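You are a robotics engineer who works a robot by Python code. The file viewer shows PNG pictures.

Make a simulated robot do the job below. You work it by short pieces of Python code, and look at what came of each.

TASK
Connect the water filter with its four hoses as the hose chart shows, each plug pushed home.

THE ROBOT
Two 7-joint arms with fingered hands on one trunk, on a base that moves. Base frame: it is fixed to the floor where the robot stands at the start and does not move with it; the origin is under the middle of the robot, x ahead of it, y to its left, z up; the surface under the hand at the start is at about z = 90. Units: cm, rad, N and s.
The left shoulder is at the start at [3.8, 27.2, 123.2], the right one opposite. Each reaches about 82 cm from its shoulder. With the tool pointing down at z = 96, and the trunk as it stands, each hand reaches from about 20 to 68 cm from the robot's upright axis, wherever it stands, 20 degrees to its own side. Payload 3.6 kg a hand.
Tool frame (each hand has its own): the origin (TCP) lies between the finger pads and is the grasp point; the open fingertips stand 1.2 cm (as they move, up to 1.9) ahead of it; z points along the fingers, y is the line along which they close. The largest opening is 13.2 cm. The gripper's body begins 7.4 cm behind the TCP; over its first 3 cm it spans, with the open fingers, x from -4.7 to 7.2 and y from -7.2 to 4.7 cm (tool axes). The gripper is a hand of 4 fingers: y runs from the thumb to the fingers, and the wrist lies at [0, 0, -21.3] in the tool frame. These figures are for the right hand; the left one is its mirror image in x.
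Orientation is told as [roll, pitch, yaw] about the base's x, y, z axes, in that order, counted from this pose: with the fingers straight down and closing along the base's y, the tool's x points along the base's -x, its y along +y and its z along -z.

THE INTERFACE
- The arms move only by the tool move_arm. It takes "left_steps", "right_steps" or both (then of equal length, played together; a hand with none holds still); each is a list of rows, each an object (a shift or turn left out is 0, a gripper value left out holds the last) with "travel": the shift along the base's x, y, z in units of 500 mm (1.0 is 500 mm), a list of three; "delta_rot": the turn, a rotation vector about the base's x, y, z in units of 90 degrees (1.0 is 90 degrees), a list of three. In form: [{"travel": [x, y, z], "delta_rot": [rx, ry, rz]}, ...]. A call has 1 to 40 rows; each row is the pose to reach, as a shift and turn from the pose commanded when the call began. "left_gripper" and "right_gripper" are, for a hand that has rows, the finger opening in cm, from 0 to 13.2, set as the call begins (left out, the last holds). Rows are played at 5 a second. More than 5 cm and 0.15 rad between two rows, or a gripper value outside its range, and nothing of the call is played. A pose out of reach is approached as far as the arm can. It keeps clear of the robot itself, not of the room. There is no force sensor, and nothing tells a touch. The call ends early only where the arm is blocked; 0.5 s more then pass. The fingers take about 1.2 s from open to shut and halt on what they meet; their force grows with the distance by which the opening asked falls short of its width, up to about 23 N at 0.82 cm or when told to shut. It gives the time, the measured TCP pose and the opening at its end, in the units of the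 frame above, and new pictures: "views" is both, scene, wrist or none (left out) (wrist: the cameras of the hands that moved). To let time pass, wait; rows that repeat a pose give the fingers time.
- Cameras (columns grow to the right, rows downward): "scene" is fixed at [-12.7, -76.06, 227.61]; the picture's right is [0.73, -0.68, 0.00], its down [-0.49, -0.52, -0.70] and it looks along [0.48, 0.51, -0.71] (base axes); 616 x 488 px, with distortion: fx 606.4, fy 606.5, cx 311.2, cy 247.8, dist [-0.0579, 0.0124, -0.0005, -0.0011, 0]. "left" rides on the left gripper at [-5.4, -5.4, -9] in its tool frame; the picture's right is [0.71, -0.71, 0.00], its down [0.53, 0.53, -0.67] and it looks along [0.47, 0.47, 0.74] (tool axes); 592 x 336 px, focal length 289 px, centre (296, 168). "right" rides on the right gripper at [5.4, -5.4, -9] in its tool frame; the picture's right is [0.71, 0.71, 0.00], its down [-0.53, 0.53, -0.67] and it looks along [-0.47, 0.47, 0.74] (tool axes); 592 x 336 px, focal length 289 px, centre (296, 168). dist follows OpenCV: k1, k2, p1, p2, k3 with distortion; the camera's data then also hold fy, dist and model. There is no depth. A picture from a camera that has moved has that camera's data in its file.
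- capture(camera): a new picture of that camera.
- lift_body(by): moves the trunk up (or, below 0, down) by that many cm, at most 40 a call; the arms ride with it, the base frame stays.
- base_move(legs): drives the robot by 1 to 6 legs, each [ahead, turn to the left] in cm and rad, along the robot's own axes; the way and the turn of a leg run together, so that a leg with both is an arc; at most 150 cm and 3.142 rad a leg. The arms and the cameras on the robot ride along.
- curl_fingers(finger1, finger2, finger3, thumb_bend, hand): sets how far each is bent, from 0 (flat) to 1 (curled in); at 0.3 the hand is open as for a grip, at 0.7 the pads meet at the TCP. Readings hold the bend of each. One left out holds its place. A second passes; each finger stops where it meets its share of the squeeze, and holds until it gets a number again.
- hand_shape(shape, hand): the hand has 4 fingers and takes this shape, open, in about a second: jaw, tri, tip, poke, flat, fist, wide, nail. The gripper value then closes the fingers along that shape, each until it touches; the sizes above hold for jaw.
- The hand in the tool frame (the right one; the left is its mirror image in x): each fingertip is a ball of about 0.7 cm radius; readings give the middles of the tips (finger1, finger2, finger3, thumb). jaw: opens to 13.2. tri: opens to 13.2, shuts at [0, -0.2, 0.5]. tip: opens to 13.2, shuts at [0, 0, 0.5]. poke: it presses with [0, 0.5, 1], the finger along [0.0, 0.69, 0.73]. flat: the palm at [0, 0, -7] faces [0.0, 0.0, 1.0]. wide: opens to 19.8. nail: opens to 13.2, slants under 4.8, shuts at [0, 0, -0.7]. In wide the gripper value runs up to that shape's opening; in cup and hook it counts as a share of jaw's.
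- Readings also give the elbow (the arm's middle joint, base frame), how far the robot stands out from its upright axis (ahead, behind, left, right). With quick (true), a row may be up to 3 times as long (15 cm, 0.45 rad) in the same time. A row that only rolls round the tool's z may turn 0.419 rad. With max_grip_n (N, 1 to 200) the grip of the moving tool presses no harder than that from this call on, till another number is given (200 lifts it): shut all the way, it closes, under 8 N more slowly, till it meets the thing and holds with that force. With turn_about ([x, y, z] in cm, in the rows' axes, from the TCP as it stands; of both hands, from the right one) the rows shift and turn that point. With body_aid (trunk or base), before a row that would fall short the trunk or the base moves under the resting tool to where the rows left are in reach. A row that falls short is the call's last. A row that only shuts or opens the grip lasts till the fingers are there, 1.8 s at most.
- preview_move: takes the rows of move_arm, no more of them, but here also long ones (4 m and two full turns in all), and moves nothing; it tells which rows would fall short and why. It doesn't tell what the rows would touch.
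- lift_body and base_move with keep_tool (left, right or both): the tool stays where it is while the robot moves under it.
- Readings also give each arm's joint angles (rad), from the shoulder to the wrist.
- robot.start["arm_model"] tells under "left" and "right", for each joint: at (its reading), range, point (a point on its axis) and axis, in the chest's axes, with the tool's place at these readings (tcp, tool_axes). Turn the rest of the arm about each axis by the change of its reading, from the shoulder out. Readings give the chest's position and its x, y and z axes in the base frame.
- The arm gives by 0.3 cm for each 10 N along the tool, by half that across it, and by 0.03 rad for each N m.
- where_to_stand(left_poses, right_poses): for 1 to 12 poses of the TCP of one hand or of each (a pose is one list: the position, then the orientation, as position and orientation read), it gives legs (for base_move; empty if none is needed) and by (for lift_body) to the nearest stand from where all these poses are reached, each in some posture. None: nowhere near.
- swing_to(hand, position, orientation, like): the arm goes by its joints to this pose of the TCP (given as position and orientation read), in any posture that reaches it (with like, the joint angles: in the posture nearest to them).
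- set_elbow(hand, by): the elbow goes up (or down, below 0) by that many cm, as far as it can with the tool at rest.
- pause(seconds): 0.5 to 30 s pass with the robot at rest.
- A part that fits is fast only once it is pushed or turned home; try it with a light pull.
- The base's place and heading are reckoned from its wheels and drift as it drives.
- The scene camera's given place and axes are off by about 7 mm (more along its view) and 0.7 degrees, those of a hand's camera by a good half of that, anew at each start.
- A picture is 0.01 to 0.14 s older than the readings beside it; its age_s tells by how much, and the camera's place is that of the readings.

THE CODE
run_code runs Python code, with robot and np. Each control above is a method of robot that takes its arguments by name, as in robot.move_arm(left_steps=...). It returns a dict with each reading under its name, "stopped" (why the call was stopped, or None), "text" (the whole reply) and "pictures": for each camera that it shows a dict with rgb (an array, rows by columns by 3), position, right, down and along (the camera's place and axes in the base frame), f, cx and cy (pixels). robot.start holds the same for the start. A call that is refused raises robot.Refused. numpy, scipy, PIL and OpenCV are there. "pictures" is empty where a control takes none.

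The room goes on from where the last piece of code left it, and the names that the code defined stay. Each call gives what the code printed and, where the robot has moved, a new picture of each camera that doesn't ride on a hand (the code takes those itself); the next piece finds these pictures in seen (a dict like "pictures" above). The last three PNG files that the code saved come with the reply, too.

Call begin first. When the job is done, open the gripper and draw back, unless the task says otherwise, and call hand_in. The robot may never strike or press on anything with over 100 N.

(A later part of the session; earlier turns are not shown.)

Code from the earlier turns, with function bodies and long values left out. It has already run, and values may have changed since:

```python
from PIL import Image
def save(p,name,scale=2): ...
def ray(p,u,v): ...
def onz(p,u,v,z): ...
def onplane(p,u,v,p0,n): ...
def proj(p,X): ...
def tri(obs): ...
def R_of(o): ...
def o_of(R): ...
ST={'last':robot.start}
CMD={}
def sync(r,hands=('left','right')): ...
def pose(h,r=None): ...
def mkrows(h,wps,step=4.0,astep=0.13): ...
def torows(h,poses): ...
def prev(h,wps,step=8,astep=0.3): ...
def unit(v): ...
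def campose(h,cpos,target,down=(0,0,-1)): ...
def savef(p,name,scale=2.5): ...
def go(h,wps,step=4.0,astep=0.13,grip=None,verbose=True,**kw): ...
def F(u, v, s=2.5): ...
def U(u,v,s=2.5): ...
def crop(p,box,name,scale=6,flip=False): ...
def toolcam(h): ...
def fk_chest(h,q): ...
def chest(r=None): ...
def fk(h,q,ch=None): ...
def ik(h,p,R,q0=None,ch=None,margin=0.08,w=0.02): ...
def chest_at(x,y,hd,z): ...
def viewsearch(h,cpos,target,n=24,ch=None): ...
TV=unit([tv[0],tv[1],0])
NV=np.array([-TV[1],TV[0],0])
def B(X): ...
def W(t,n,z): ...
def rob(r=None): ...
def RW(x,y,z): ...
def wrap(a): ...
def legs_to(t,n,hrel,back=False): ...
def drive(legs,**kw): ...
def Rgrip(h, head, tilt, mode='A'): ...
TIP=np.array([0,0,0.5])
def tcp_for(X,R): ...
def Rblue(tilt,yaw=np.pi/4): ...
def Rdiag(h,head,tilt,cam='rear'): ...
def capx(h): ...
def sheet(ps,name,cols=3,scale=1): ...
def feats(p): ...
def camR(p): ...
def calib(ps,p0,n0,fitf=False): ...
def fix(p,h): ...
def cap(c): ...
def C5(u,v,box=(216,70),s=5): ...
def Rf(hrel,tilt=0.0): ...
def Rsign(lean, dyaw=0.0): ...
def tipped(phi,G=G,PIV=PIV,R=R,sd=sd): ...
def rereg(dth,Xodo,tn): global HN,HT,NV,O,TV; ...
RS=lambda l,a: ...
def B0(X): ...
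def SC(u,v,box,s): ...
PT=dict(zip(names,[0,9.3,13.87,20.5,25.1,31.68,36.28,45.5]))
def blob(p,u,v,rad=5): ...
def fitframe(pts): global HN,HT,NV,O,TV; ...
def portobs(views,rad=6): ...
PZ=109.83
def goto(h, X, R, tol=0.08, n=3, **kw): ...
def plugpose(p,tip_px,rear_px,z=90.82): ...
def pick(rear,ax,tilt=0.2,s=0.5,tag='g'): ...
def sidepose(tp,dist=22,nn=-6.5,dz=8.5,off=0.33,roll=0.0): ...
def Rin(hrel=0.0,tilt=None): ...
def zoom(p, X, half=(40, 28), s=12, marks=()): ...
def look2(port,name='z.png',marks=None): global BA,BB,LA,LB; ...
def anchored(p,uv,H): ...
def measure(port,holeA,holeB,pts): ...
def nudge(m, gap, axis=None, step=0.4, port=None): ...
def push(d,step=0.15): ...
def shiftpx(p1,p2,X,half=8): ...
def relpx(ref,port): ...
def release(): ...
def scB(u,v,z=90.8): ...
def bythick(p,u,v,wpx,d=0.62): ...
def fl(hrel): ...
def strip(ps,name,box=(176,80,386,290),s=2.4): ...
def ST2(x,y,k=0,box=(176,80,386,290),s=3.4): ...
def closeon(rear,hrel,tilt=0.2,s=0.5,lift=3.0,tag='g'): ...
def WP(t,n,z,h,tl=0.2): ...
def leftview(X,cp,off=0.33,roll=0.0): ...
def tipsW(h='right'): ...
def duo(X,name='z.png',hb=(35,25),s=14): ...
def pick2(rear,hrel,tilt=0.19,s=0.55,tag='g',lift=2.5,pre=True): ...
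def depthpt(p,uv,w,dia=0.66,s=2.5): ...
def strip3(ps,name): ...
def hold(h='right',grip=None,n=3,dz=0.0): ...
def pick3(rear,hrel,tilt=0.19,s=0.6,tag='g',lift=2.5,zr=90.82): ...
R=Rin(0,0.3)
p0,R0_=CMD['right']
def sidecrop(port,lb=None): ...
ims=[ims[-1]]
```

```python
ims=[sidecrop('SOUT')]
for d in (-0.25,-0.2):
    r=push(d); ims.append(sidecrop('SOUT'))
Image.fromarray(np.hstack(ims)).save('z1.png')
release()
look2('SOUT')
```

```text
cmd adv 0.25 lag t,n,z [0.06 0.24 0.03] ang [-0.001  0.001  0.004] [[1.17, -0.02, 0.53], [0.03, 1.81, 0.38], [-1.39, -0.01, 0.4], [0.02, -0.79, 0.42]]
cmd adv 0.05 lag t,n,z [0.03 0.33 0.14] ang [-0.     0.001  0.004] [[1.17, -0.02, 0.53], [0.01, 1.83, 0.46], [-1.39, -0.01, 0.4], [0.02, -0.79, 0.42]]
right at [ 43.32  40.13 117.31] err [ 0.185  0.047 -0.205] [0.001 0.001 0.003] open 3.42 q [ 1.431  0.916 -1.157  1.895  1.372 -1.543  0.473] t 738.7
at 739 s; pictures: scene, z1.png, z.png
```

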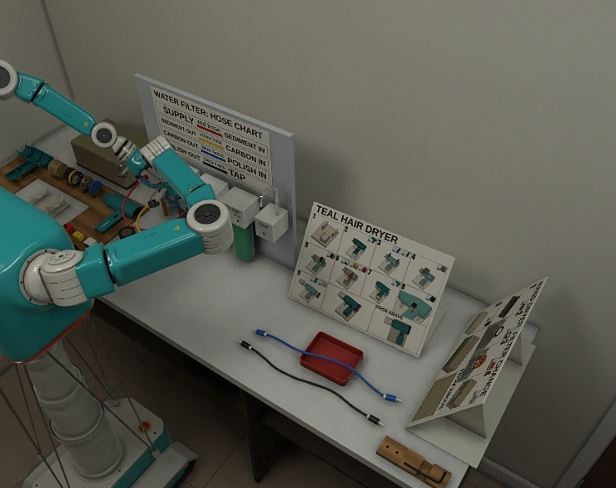

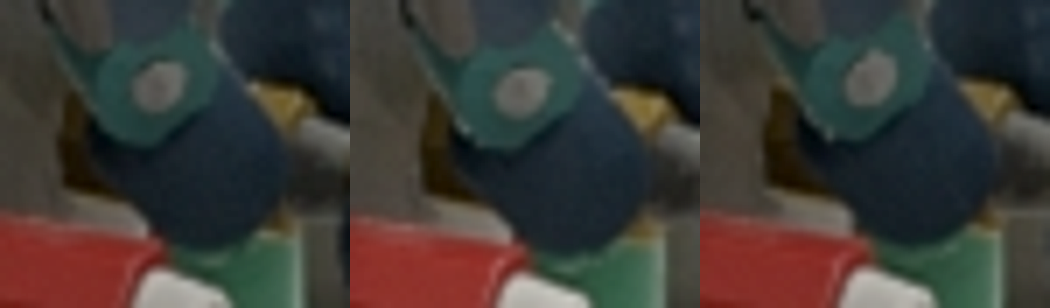

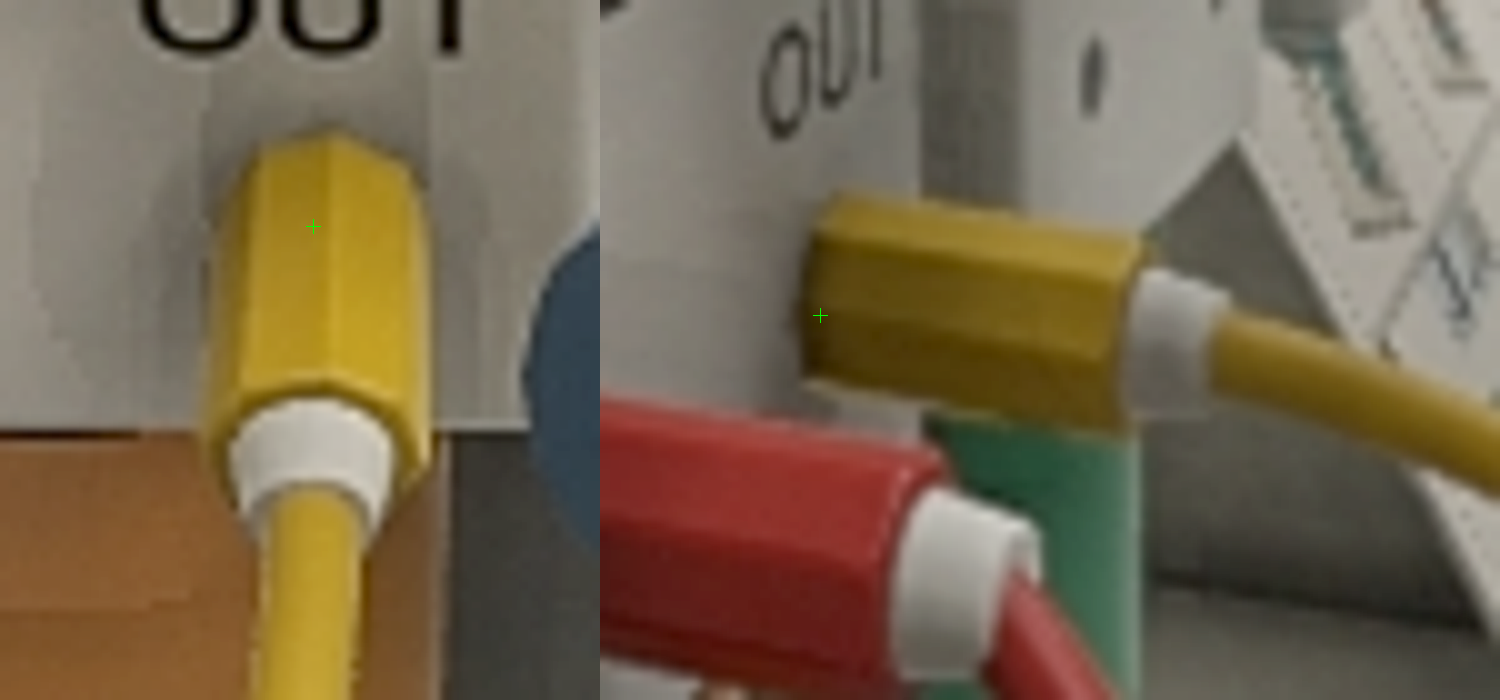

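```python
pl,Rl=CMD['left']
go('left',[(pl+[0,0,4],Rl),(pl-NV*4-TV*18+[0,0,7],Rl)],step=2.5)
wps=[WP(30,-12,119,-0.2),WP(45,-17,116,-0.8),WP(62,-16,108,-1.4),WP(74,-15,102,-1.57,0.2)]
x=prev('right',wps+[WP(76,-15,93,-1.57,0.1)])
go('right',wps,step=3,grip=6)
a=cap('right'); savef(a,'r.png')
sc=cap('scene'); Image.fromarray(np.asarray(sc['rgb'])[150:330,90:290].astype(np.uint8)).resize((1000,900),Image.BICUBIC).save('s.png')
```

```text
left at [ 35.38  67.36 124.65] err [ 0.409  0.109 -0.043] [ 0.002 -0.003 -0.003] open 0.37 q [ 2.241  1.121 -2.25   2.002 -0.309  0.291  1.471] t 741.6
every row is in reach
right fingertips at the last pose, as now bent (base frame): [[49.6, -8.9, 92.6], [50.3, -12.2, 92.9], [47.0, -13.0, 92.9], [46.1, -9.7, 92.7]]
right at [ 47.77  -8.83 102.29] err [ 0.261  0.094 -0.2  ] [0.001 0.008 0.002] open 5.85 q [ 0.897  1.51  -1.255  1.29   1.548 -1.197  0.801] t 746.2
at 746 s; pictures: scene, r.png, s.png
```

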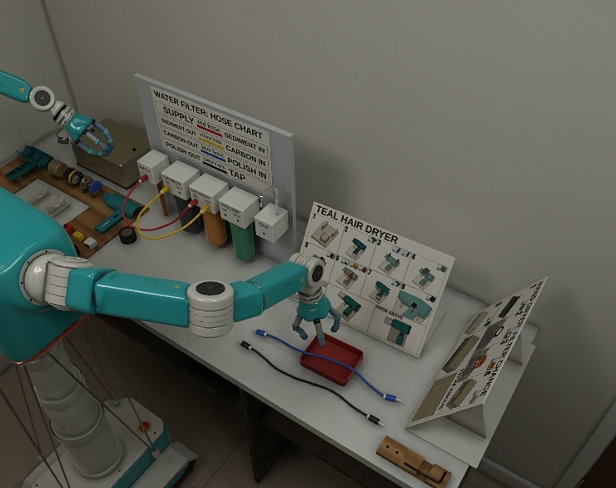

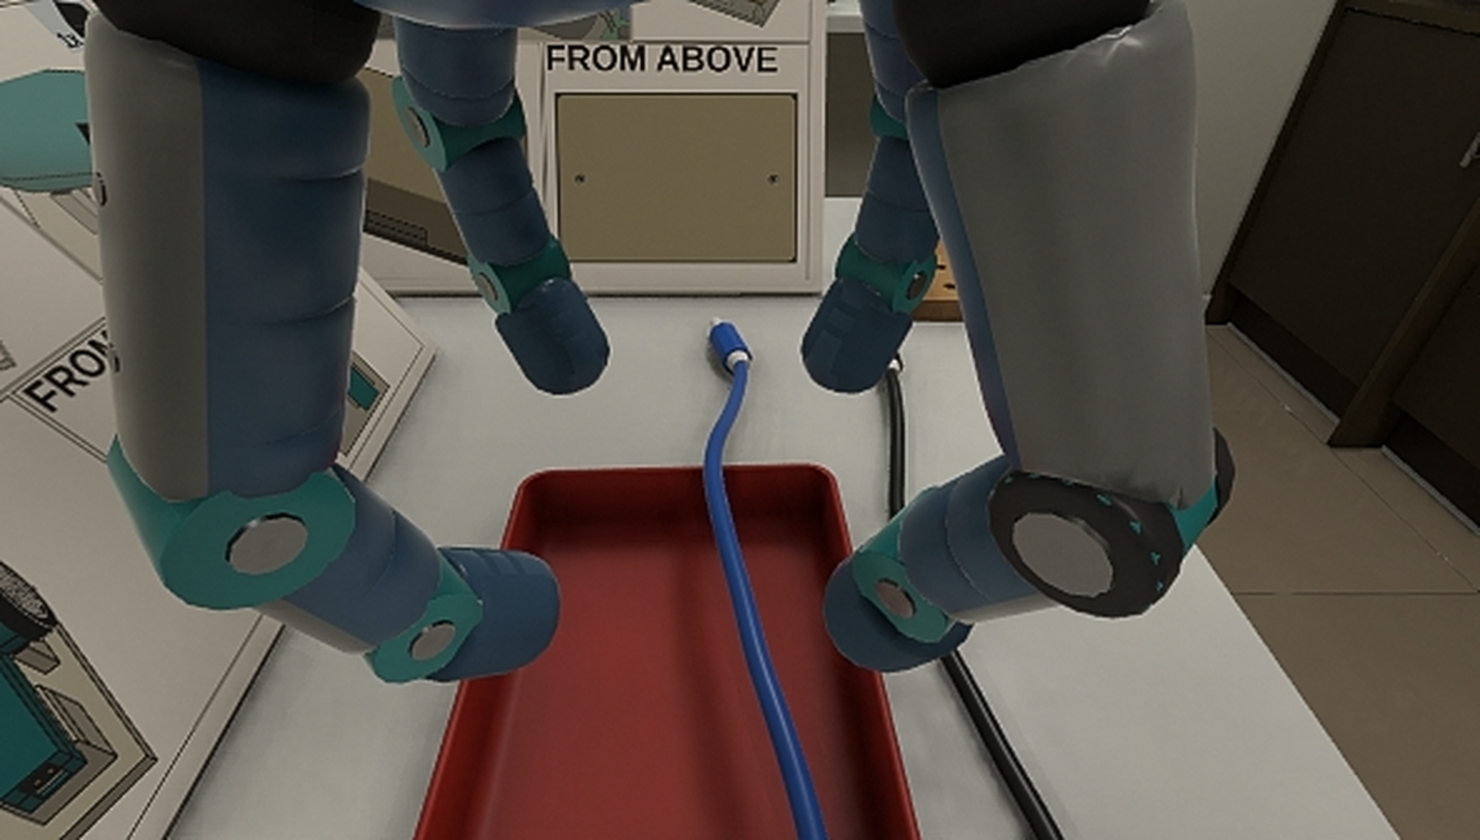

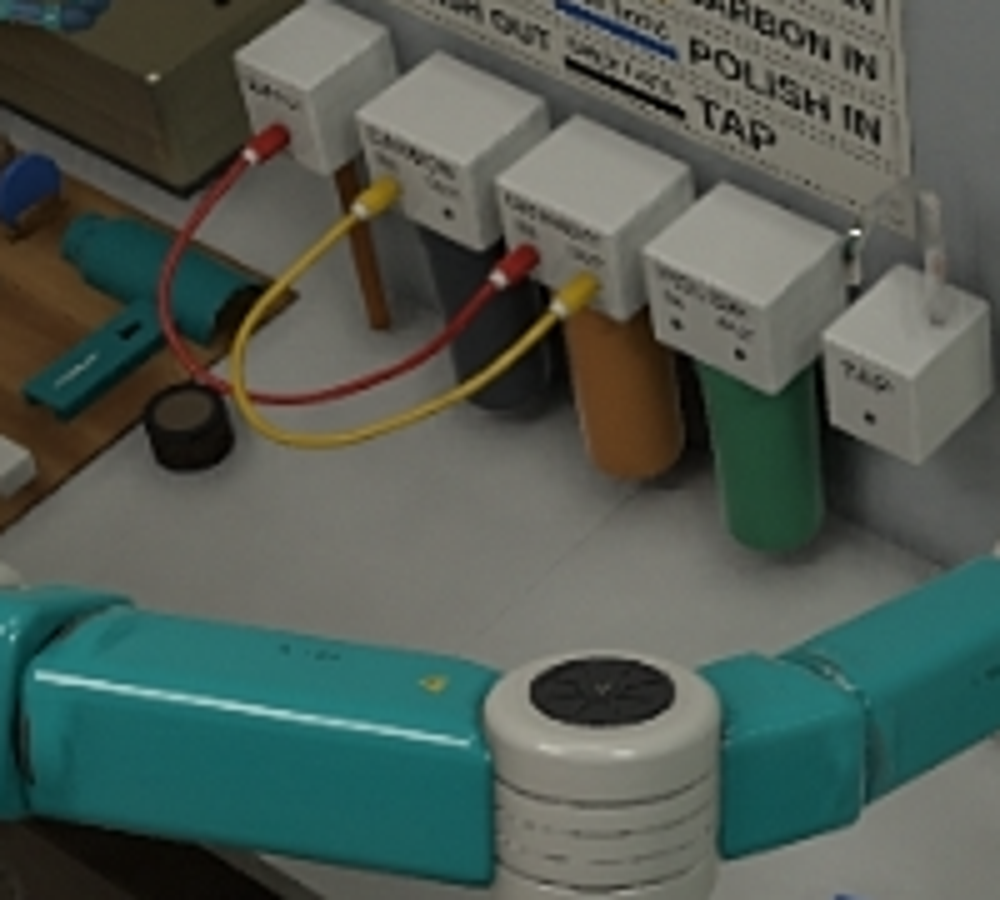

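```python
a1=a
goto('right',W(74,-19.5,101),Rin(-1.57,0.2),step=2,n=0)
a2=cap('right'); savef(a2,'r.png')
def huecurve(p,chan='blue',rows=None):
    im=np.asarray(p['rgb']).astype(float); r,g,b=im[...,0],im[...,1],im[...,2]
    m=(b>r*1.9)&(b>g*1.45)&(b>50)
    out=[]
    for v in rows:
        xs=np.where(m[v])[0]; xs=xs[(xs>230)&(xs<400)]
        if len(xs)>=4: out.append((xs.mean(),v,len(xs)))
    return out
c1=huecurve(a1,rows=range(2,170,8)); c2=huecurve(a2,rows=range(2,170,2))
for u,v,w in c1:
    best=None
    for u2,v2,w2 in c2:
        X,e=tri([(a1,u,v),(a2,u2,v2)])
        if best is None or e.sum()<best[1]: best=(X,e.sum())
    print(round(u,1),v,w,B(best[0]).round(2),round(best[1],2))
```

```text
right tips at [ 74.038 -19.69  101.   ] err [-0.174 -0.083 -0.   ] ang [0.001 0.004 0.004] open 5.85 q [ 0.79  1.65 -1.26  1.48  1.55 -1.1   0.86] t 747.2
266.5 2 10 [ 71.69 -16.99  93.98] 0.04
268.5 10 10 [ 72.06 -16.92  93.92] 0.04
270.5 18 10 [ 72.43 -16.84  93.99] 0.04
273.5 26 10 [ 72.85 -16.7   94.02] 0.04
275.7 34 9 [ 73.31 -16.61  93.98] 0.04
278.1 42 8 [ 73.72 -16.49  94.08] 0.04
281.4 50 7 [ 74.23 -16.33  94.04] 0.03
284.2 58 8 [ 74.7  -16.18  94.12] 0.03
286.7 66 7 [ 75.23 -16.04  94.12] 0.03
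289.4 74 7 [ 76.07 -15.9   93.75] 0.0
290.6 82 7 [ 76.58 -15.83  93.88] 0.0
293.0 90 7 [ 77.22 -15.7   94.08] 0.26
295.0 98 7 [ 77.69 -15.54  94.12] 0.01
297.0 106 7 [ 78.28 -15.41  94.24] 0.01
299.0 114 7 [ 79.   -15.26  94.27] 0.02
301.5 122 8 [ 79.97 -15.07  94.09] 0.05
303.5 130 6 [ 80.79 -14.9   94.12] 0.06
305.5 138 6 [ 81.97 -14.7   93.77] 0.06
306.5 146 6 [ 83.07 -14.58  93.67] 0.05
306.5 154 6 [ 84.6  -14.53  93.3 ] 0.01
304.0 162 5 [ 85.98 -14.7   93.04] 0.17
at 747 s; pictures: scene, r.png
```

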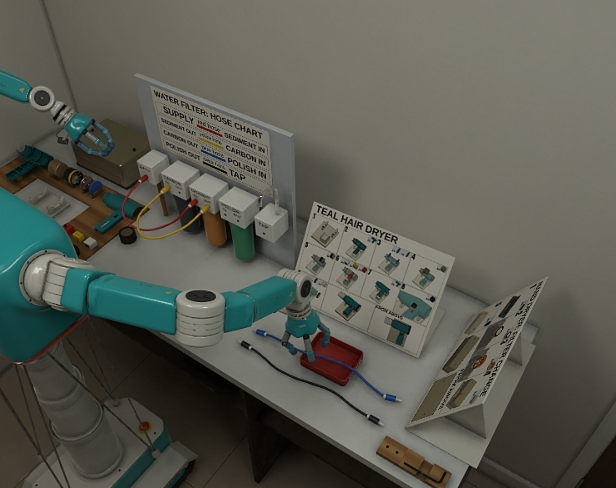

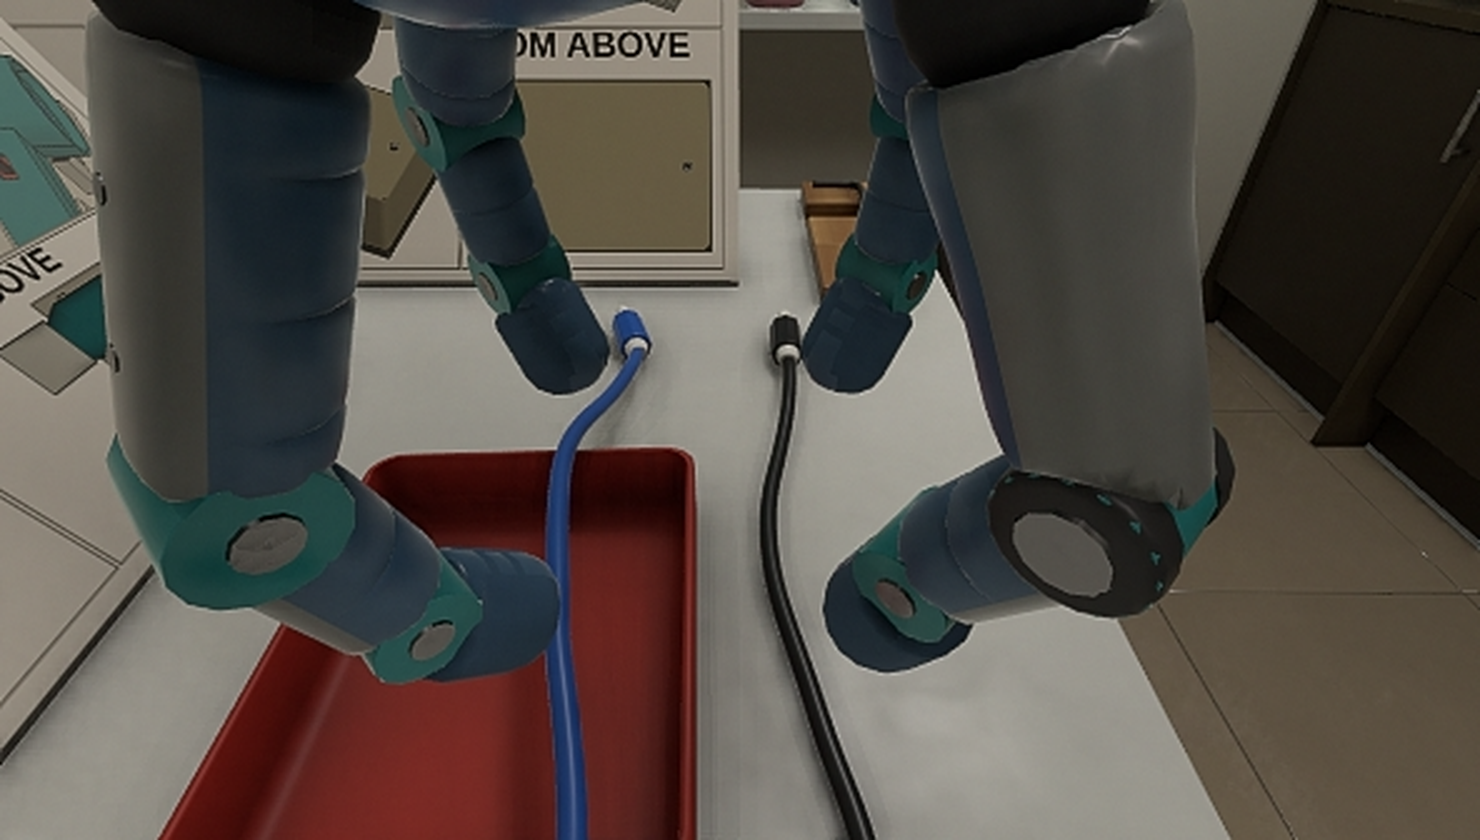

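```python
R=Rin(-1.32,0.03)
goto('right',W(75.8,-15.95,97),R,step=1.5,grip=2.8,n=1)
goto('right',W(75.8,-15.95,93.8),R,step=0.8,n=1)
a=cap('right'); savef(a,'r.png')
```

```text
right tips at [ 75.848 -15.882  97.15 ] err [ 0.077 -0.03   0.15 ] ang [-0.001 -0.001  0.002] open 2.8 q [ 0.78  1.42 -1.21  1.03  1.78 -1.13  0.26] t 749.3
right tips at [ 75.599 -15.934  93.91 ] err [-0.033  0.2    0.11 ] ang [-0.002 -0.003  0.002] open 2.8 q [ 0.74  1.35 -1.2   0.96  1.77 -1.09  0.24] t 751.0
at 751 s; pictures: scene, r.png
```

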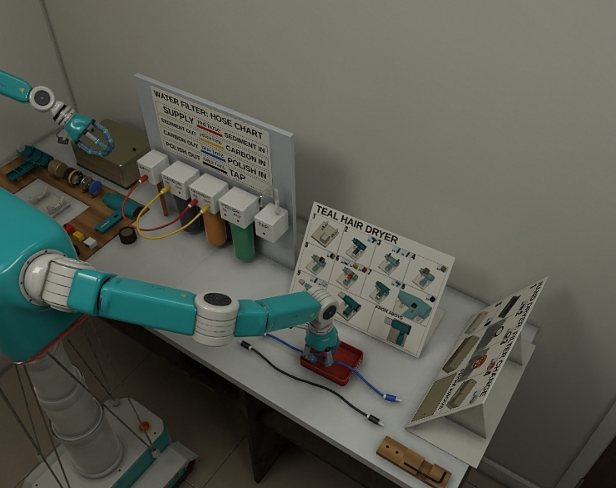

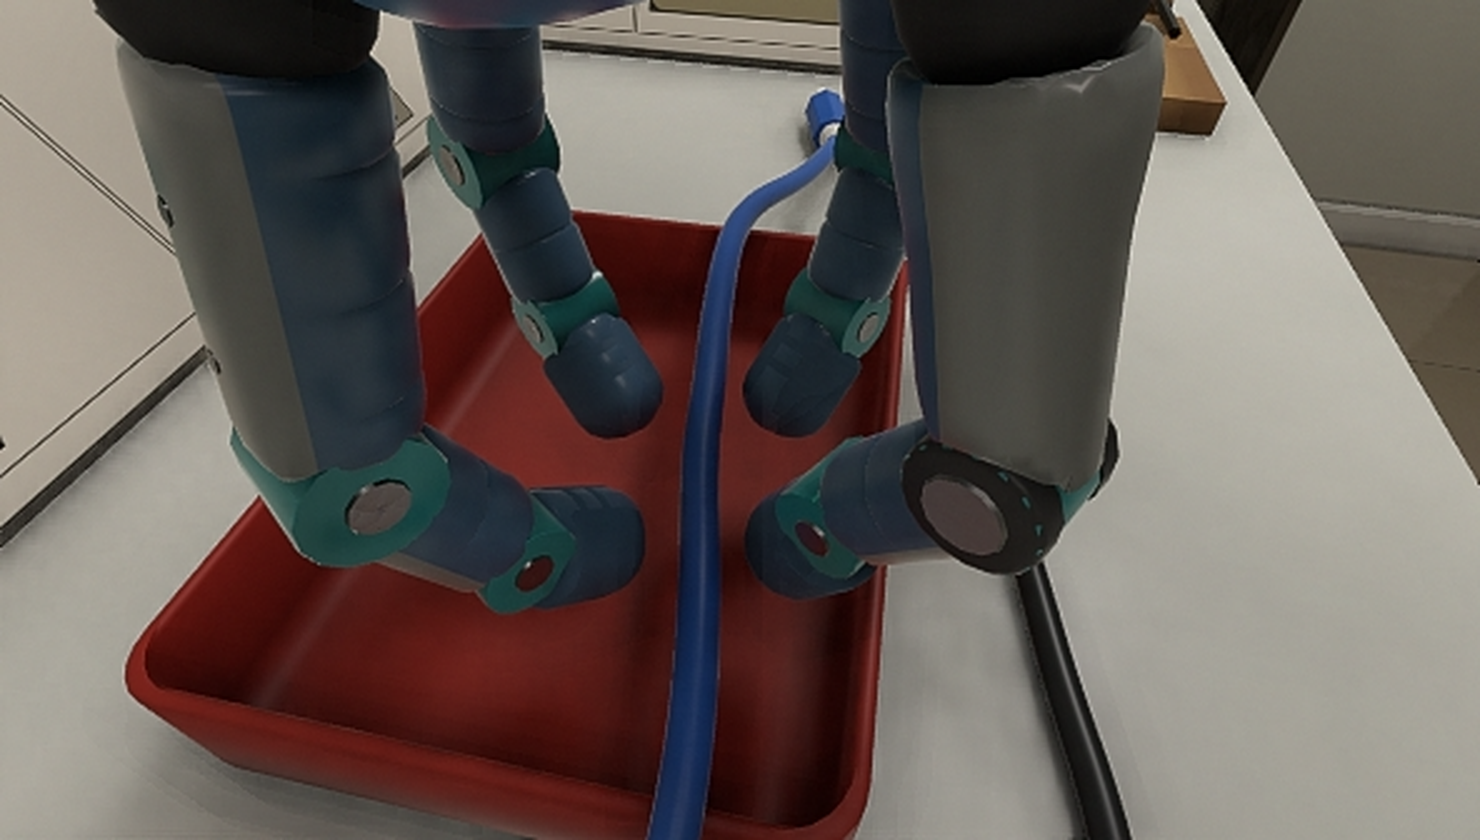

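```python
hold(dz=-0.25)
hold(grip=0,n=6); print(ST['last']['right_fingertips'])
p,R=CMD['right']; r=go('right',[(p+[0,0,6],R),(p+[0,0,14]-TV*1,R)],step=1.0); print(r['right_fingertips'])
a=cap('right'); savef(a,'r.png')
sc=cap('scene'); Image.fromarray(np.asarray(sc['rgb'])[260:440,220:440].astype(np.uint8)).resize((1100,900),Image.BICUBIC).save('s.png')
```

```text
[[0.95, 0.04, 0.58], [0.01, 0.93, 0.6], [-1.01, 0.05, 0.69], [-0.01, -0.85, 0.62]]
right at [ 46.79  -9.95 108.02] err [ 0.206 -0.026 -0.217] [-0.002 -0.003  0.002] open 0.16 q [ 0.909  1.593 -1.164  1.206  1.772 -1.318  0.342] t 757.4
[[0.95, 0.04, 0.58], [0.01, 0.93, 0.6], [-1.01, 0.05, 0.69], [-0.01, -0.85, 0.62]]
at 759 s; pictures: scene, r.png, s.png
```

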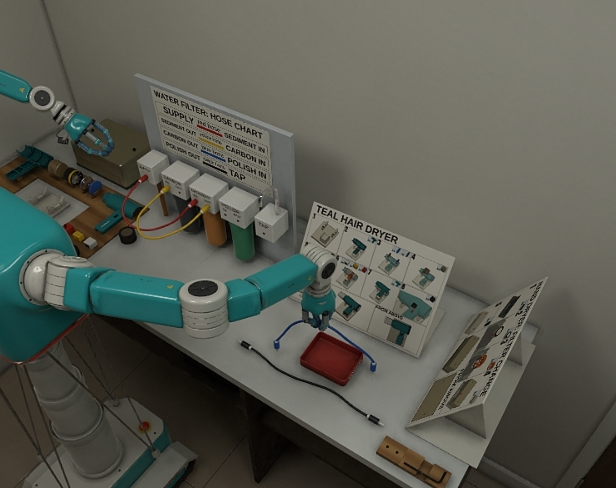

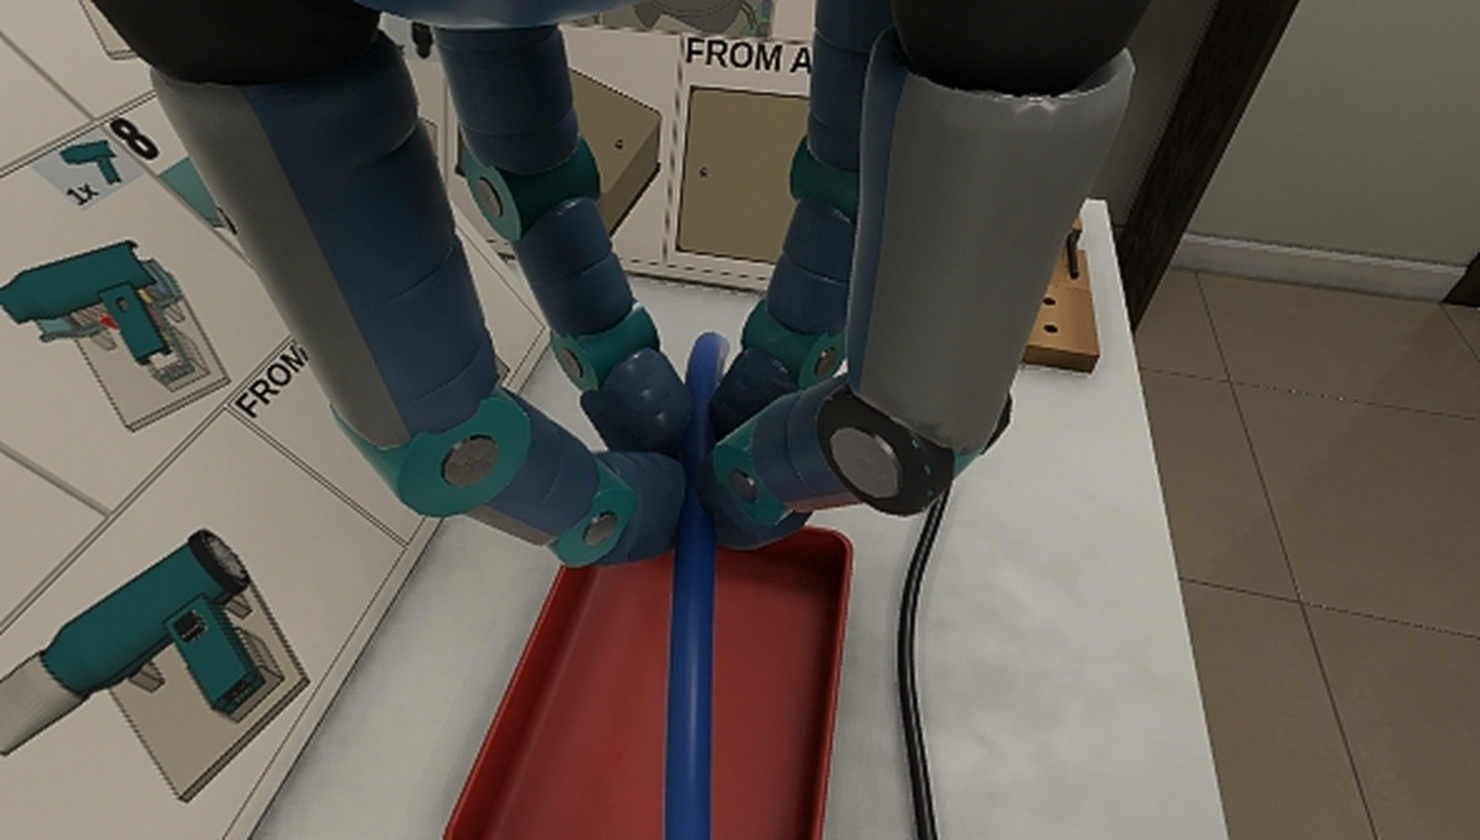

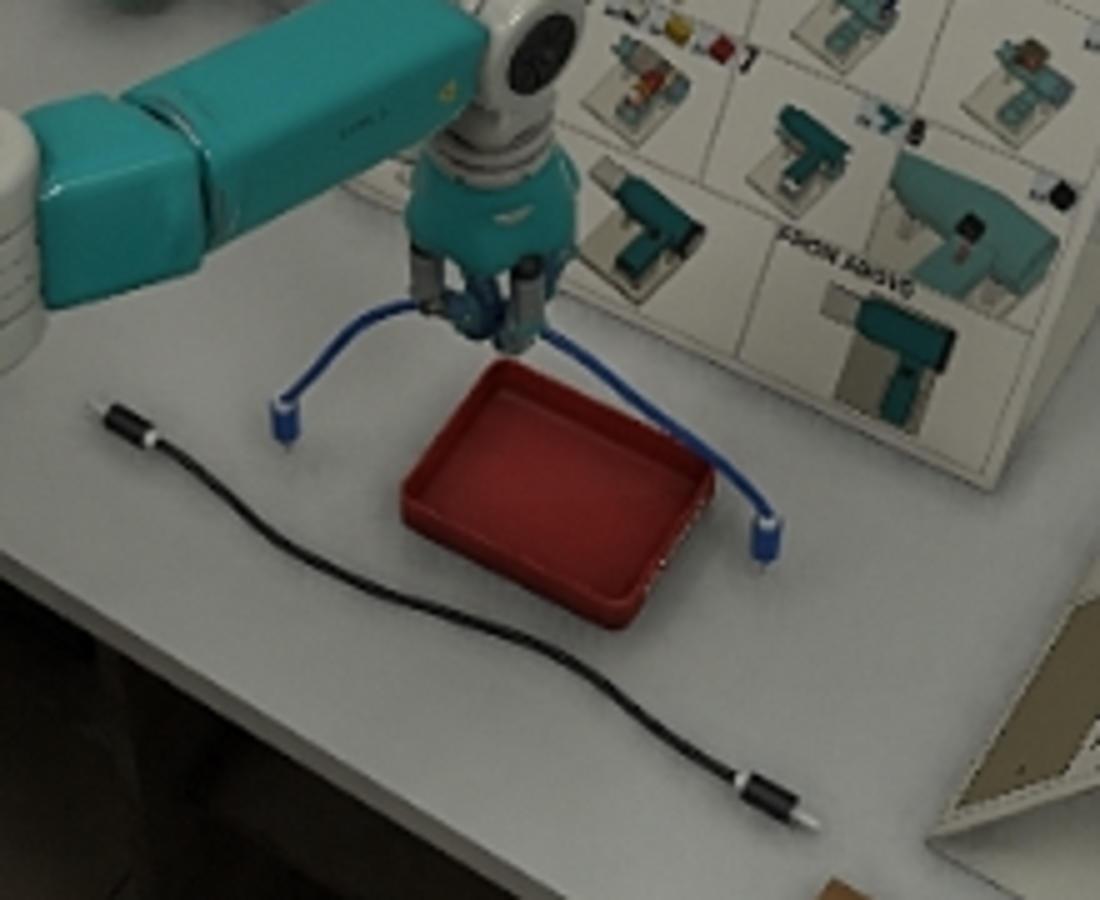

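```python
Xm=pose('right')[0]+pose('right')[1]@TIP; f_,l_=fl(-1.32); print(B(Xm))
for nm,(u,v) in dict(Ltip=(277.5,349),Lcol=(277.3,339.5),Rtip=(372.6,374),Rcol=(373.5,363)).items():
    P0=W(*scB(u,v)); o=np.array(sc['position']); d=unit(P0-o)
    s=((Xm-o)@l_)/(d@l_); X=o+d*s; print(nm,B(X),round((X-Xm)@f_,1))
```

```text
[ 74.746 -15.934 107.52 ]
Ltip [ 62.866 -18.978  90.118] -12.3
Lcol [ 63.127 -18.911  94.806] -12.0
Rtip [ 88.931 -12.3    91.617] 14.6
Rcol [ 88.886 -12.312  96.918] 14.6
at 759 s; pictures: none, as the robot has not moved
```

```python
wps=[WP(73,-16.5,113.5,-1.32,0.03),WP(52,-18,113.5,-1.32,0.03),WP(38,-20,109,-1.32,0.03)]
x=prev('right',wps+[WP(45,-18.5,98,-1.32,0.03),WP(47.5,-18,91.2,-1.32,0.03)])
if 'every row' in x['text']:
    go('right',wps,step=1.5)
    r=robot.pause(seconds=1.5); ST['last']=r; print(r['right_fingertips'])
    b=cap('left'); savef(b,'l.png')
```

```text
every row is in reach
right fingertips at the last pose, as now bent (base frame): [[39.0, 17.0, 90.9], [39.5, 15.8, 91.0], [38.4, 15.1, 91.0], [37.9, 16.3, 91.0]]
right at [ 34.53  24.79 109.27] err [ 0.293 -0.032 -0.23 ] [0.001 0.004 0.002] open 0.16 q [ 1.168  1.323 -1.18   2.199  1.538 -1.475  1.656] t 766.2
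[[0.95, 0.04, 0.58], [0.01, 0.93, 0.6], [-1.01, -0.03, 0.59], [-0.01, -0.85, 0.62]]
at 768 s; pictures: scene, l.png
```

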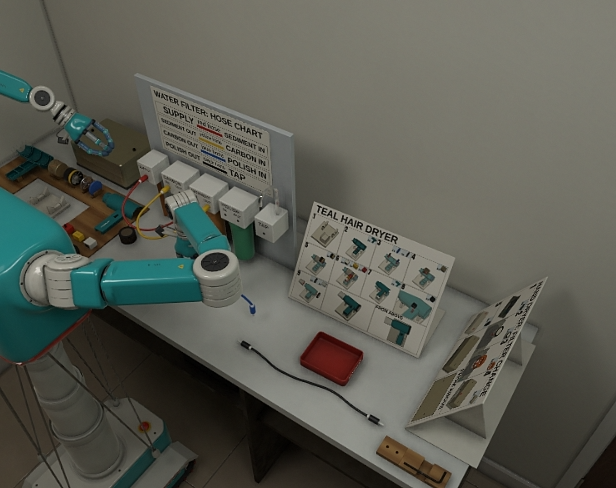

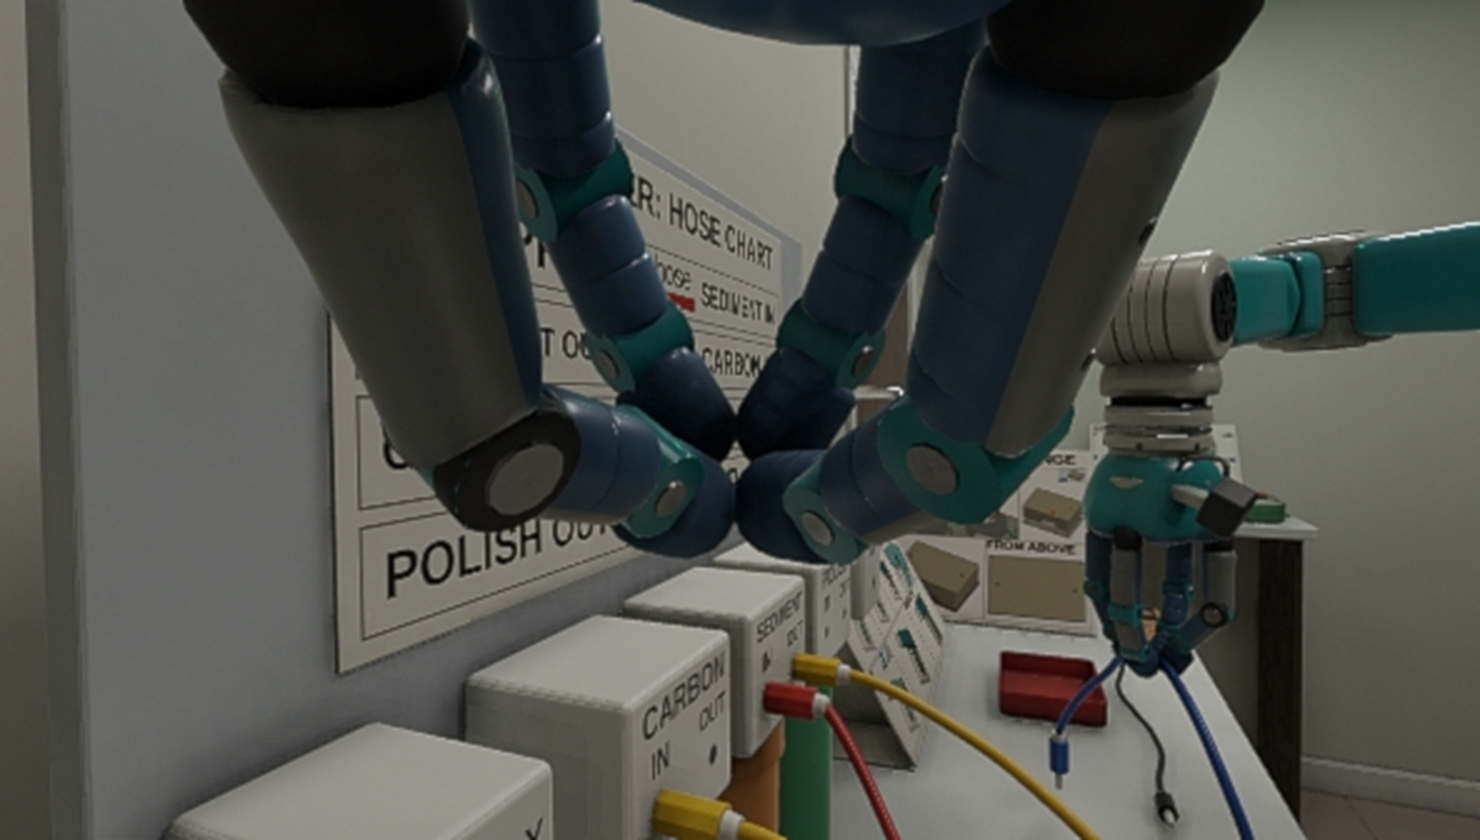

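```python
p,R_=leftview(W(27,-22,94),W(-4,-30,116),off=0.42)
pl,Rl=CMD['left']
x=prev('left',[(pl-NV*10,Rl),(p,R_)])
go('left',[(pl-NV*10,Rl),(p,R_)],step=2.5)
b=cap('left'); savef(b,'l.png')
```

```text
every row is in reach
left fingertips at the last pose, as now bent (base frame): [[19.9, 53.2, 112.5], [20.4, 52.2, 113.3], [21.5, 52.9, 113.3], [21.1, 53.7, 112.5]]
left at [ 20.58  53.41 113.48] err [ 0.47   0.302 -0.061] [ 0.001 -0.005  0.004] open 0.37 q [ 2.361  0.559 -2.307  2.429 -0.222 -0.353  1.641] t 770.5
at 771 s; pictures: scene, l.png
```

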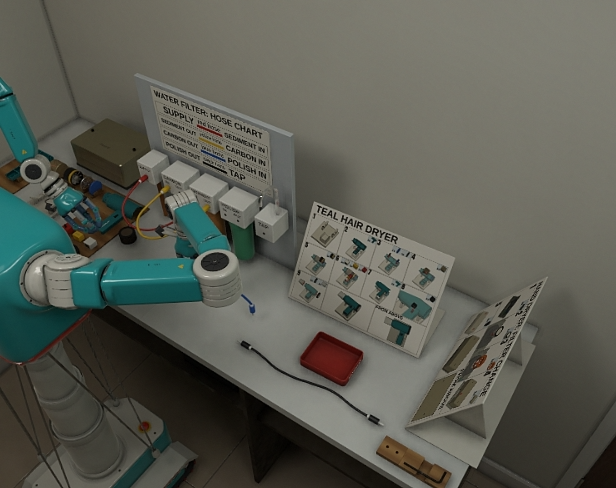

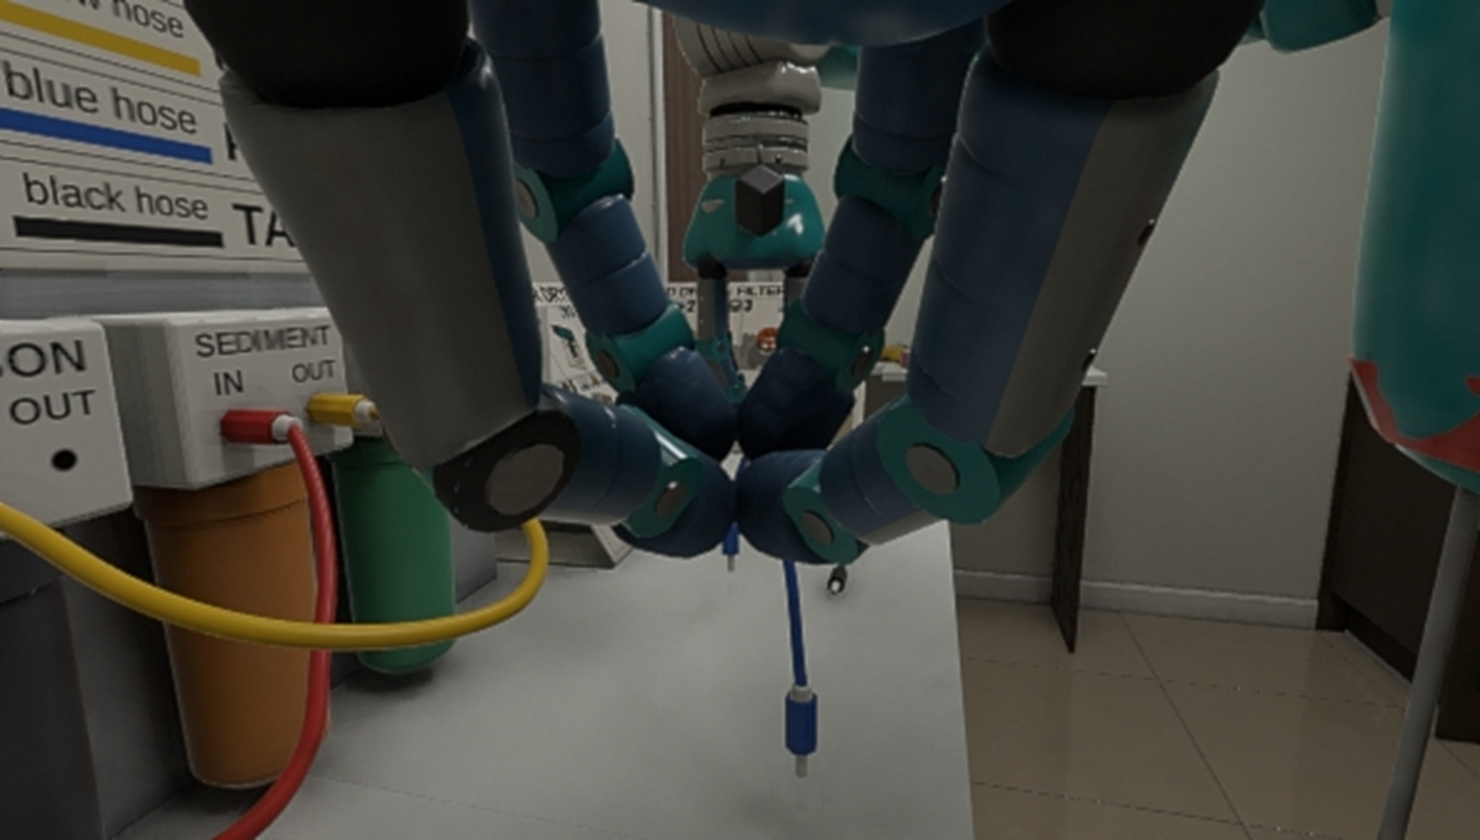

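```python
go('right',[WP(38.7,-19.8,106.5,-1.32,0.03),WP(42.5,-18.8,103,-1.32,0.03)],step=0.7)
b=cap('left'); savef(b,'l1.png')
go('right',[WP(46,-18,98,-1.32,0.03)],step=0.7)
b=cap('left'); savef(b,'l.png')
```

```text
right at [ 36.75  20.68 103.38] err [ 0.293 -0.048 -0.12 ] [-0.002  0.001  0.002] open 0.16 q [ 1.026  1.356 -1.232  2.1    1.415 -1.346  1.508] t 773.6
right at [38.26 17.5  98.25] err [ 0.206 -0.012 -0.25 ] [-0.002  0.001  0.002] open 0.16 q [ 0.925  1.349 -1.267  1.977  1.347 -1.236  1.393] t 776.5
at 777 s; pictures: scene, l1.png, l.png
```

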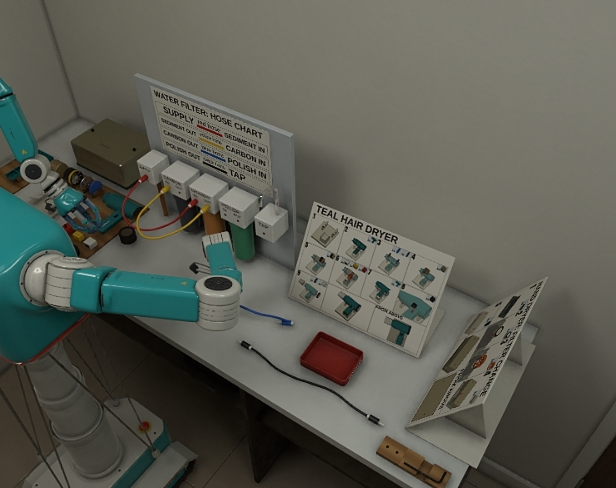

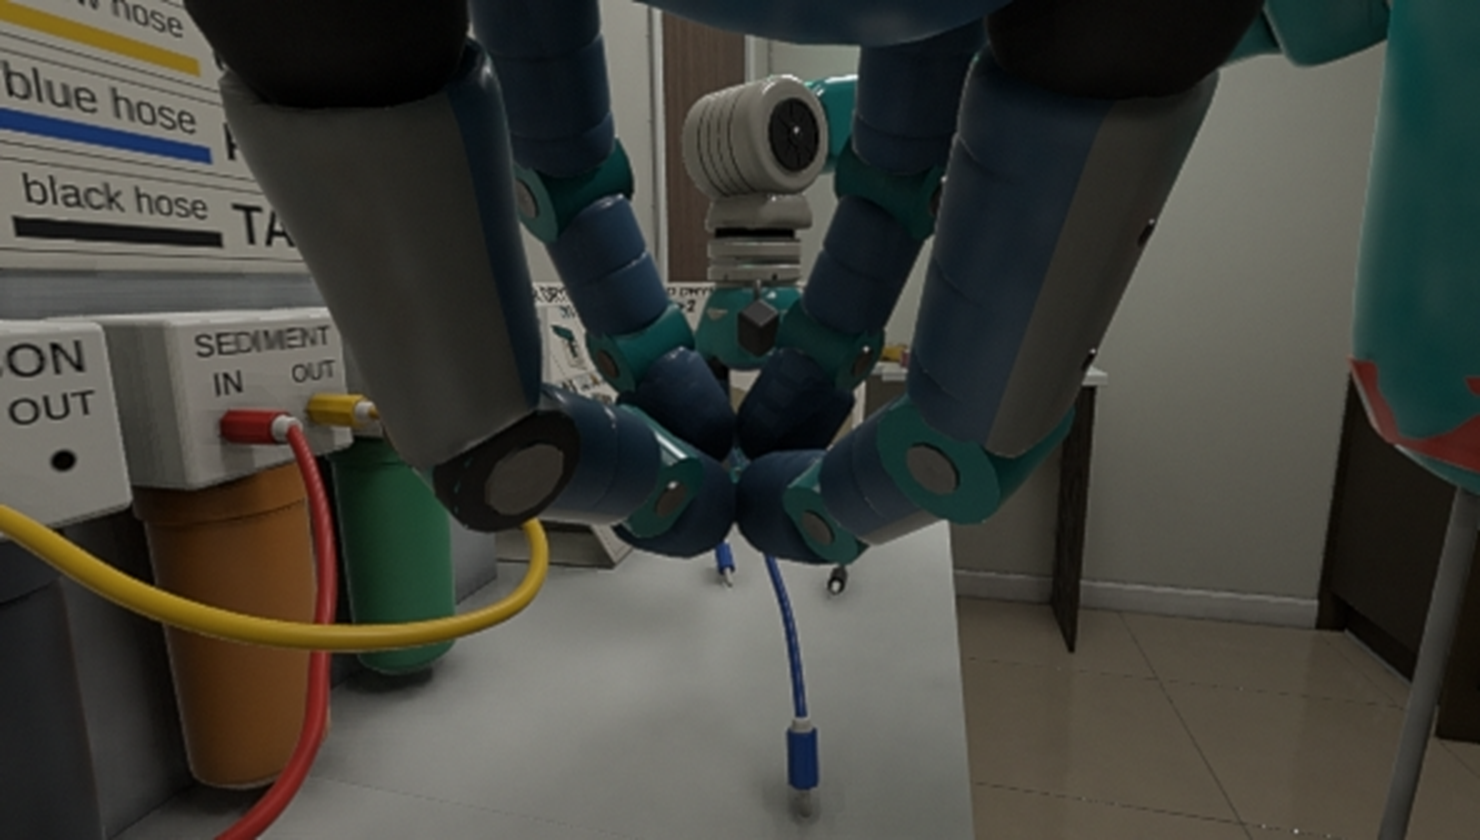

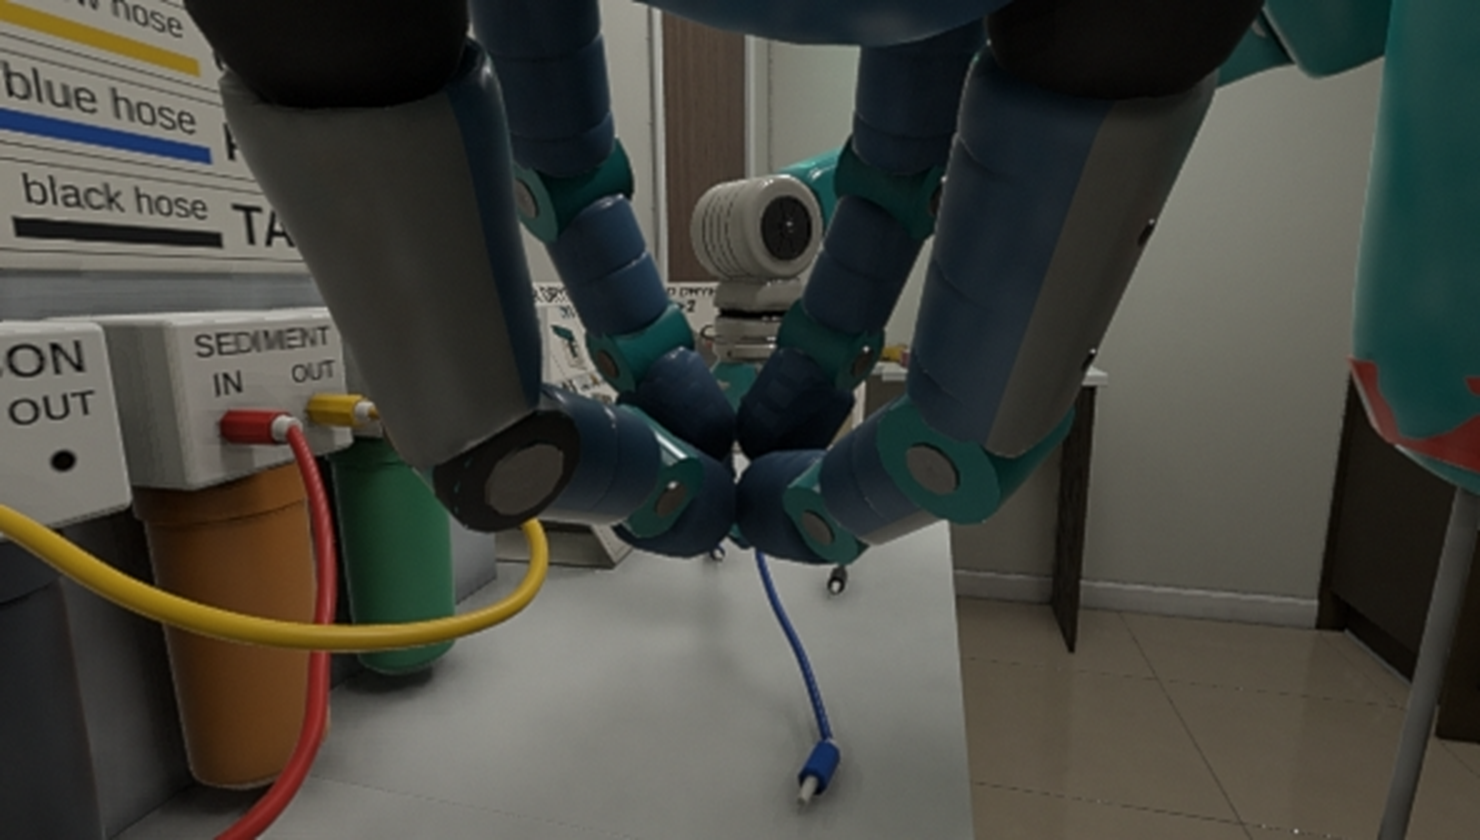

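```python
go('right',[WP(47.8,-17.5,94,-1.32,0.03),WP(48.3,-17.4,91.3,-1.32,0.03)],step=0.7)
hold(grip=2.8,n=4)
p,R=CMD['right']; go('right',[(p+[0,0,7],R)],step=1.5)
a=cap('right'); savef(a,'r.png')
b=cap('left'); savef(b,'l.png')
```

```text
right at [39.41 15.38 91.64] err [ 0.234 -0.037 -0.16 ] [-0.001  0.002  0.001] open 0.16 q [ 0.838  1.269 -1.335  1.805  1.272 -1.1    1.311] t 780.5
right at [39.46 15.43 98.65] err [ 0.284  0.013 -0.15 ] [-0.001 -0.001  0.001] open 2.94 q [ 0.918  1.381 -1.265  1.929  1.377 -1.213  1.311] t 783.7
at 784 s; pictures: scene, r.png, l.png
```

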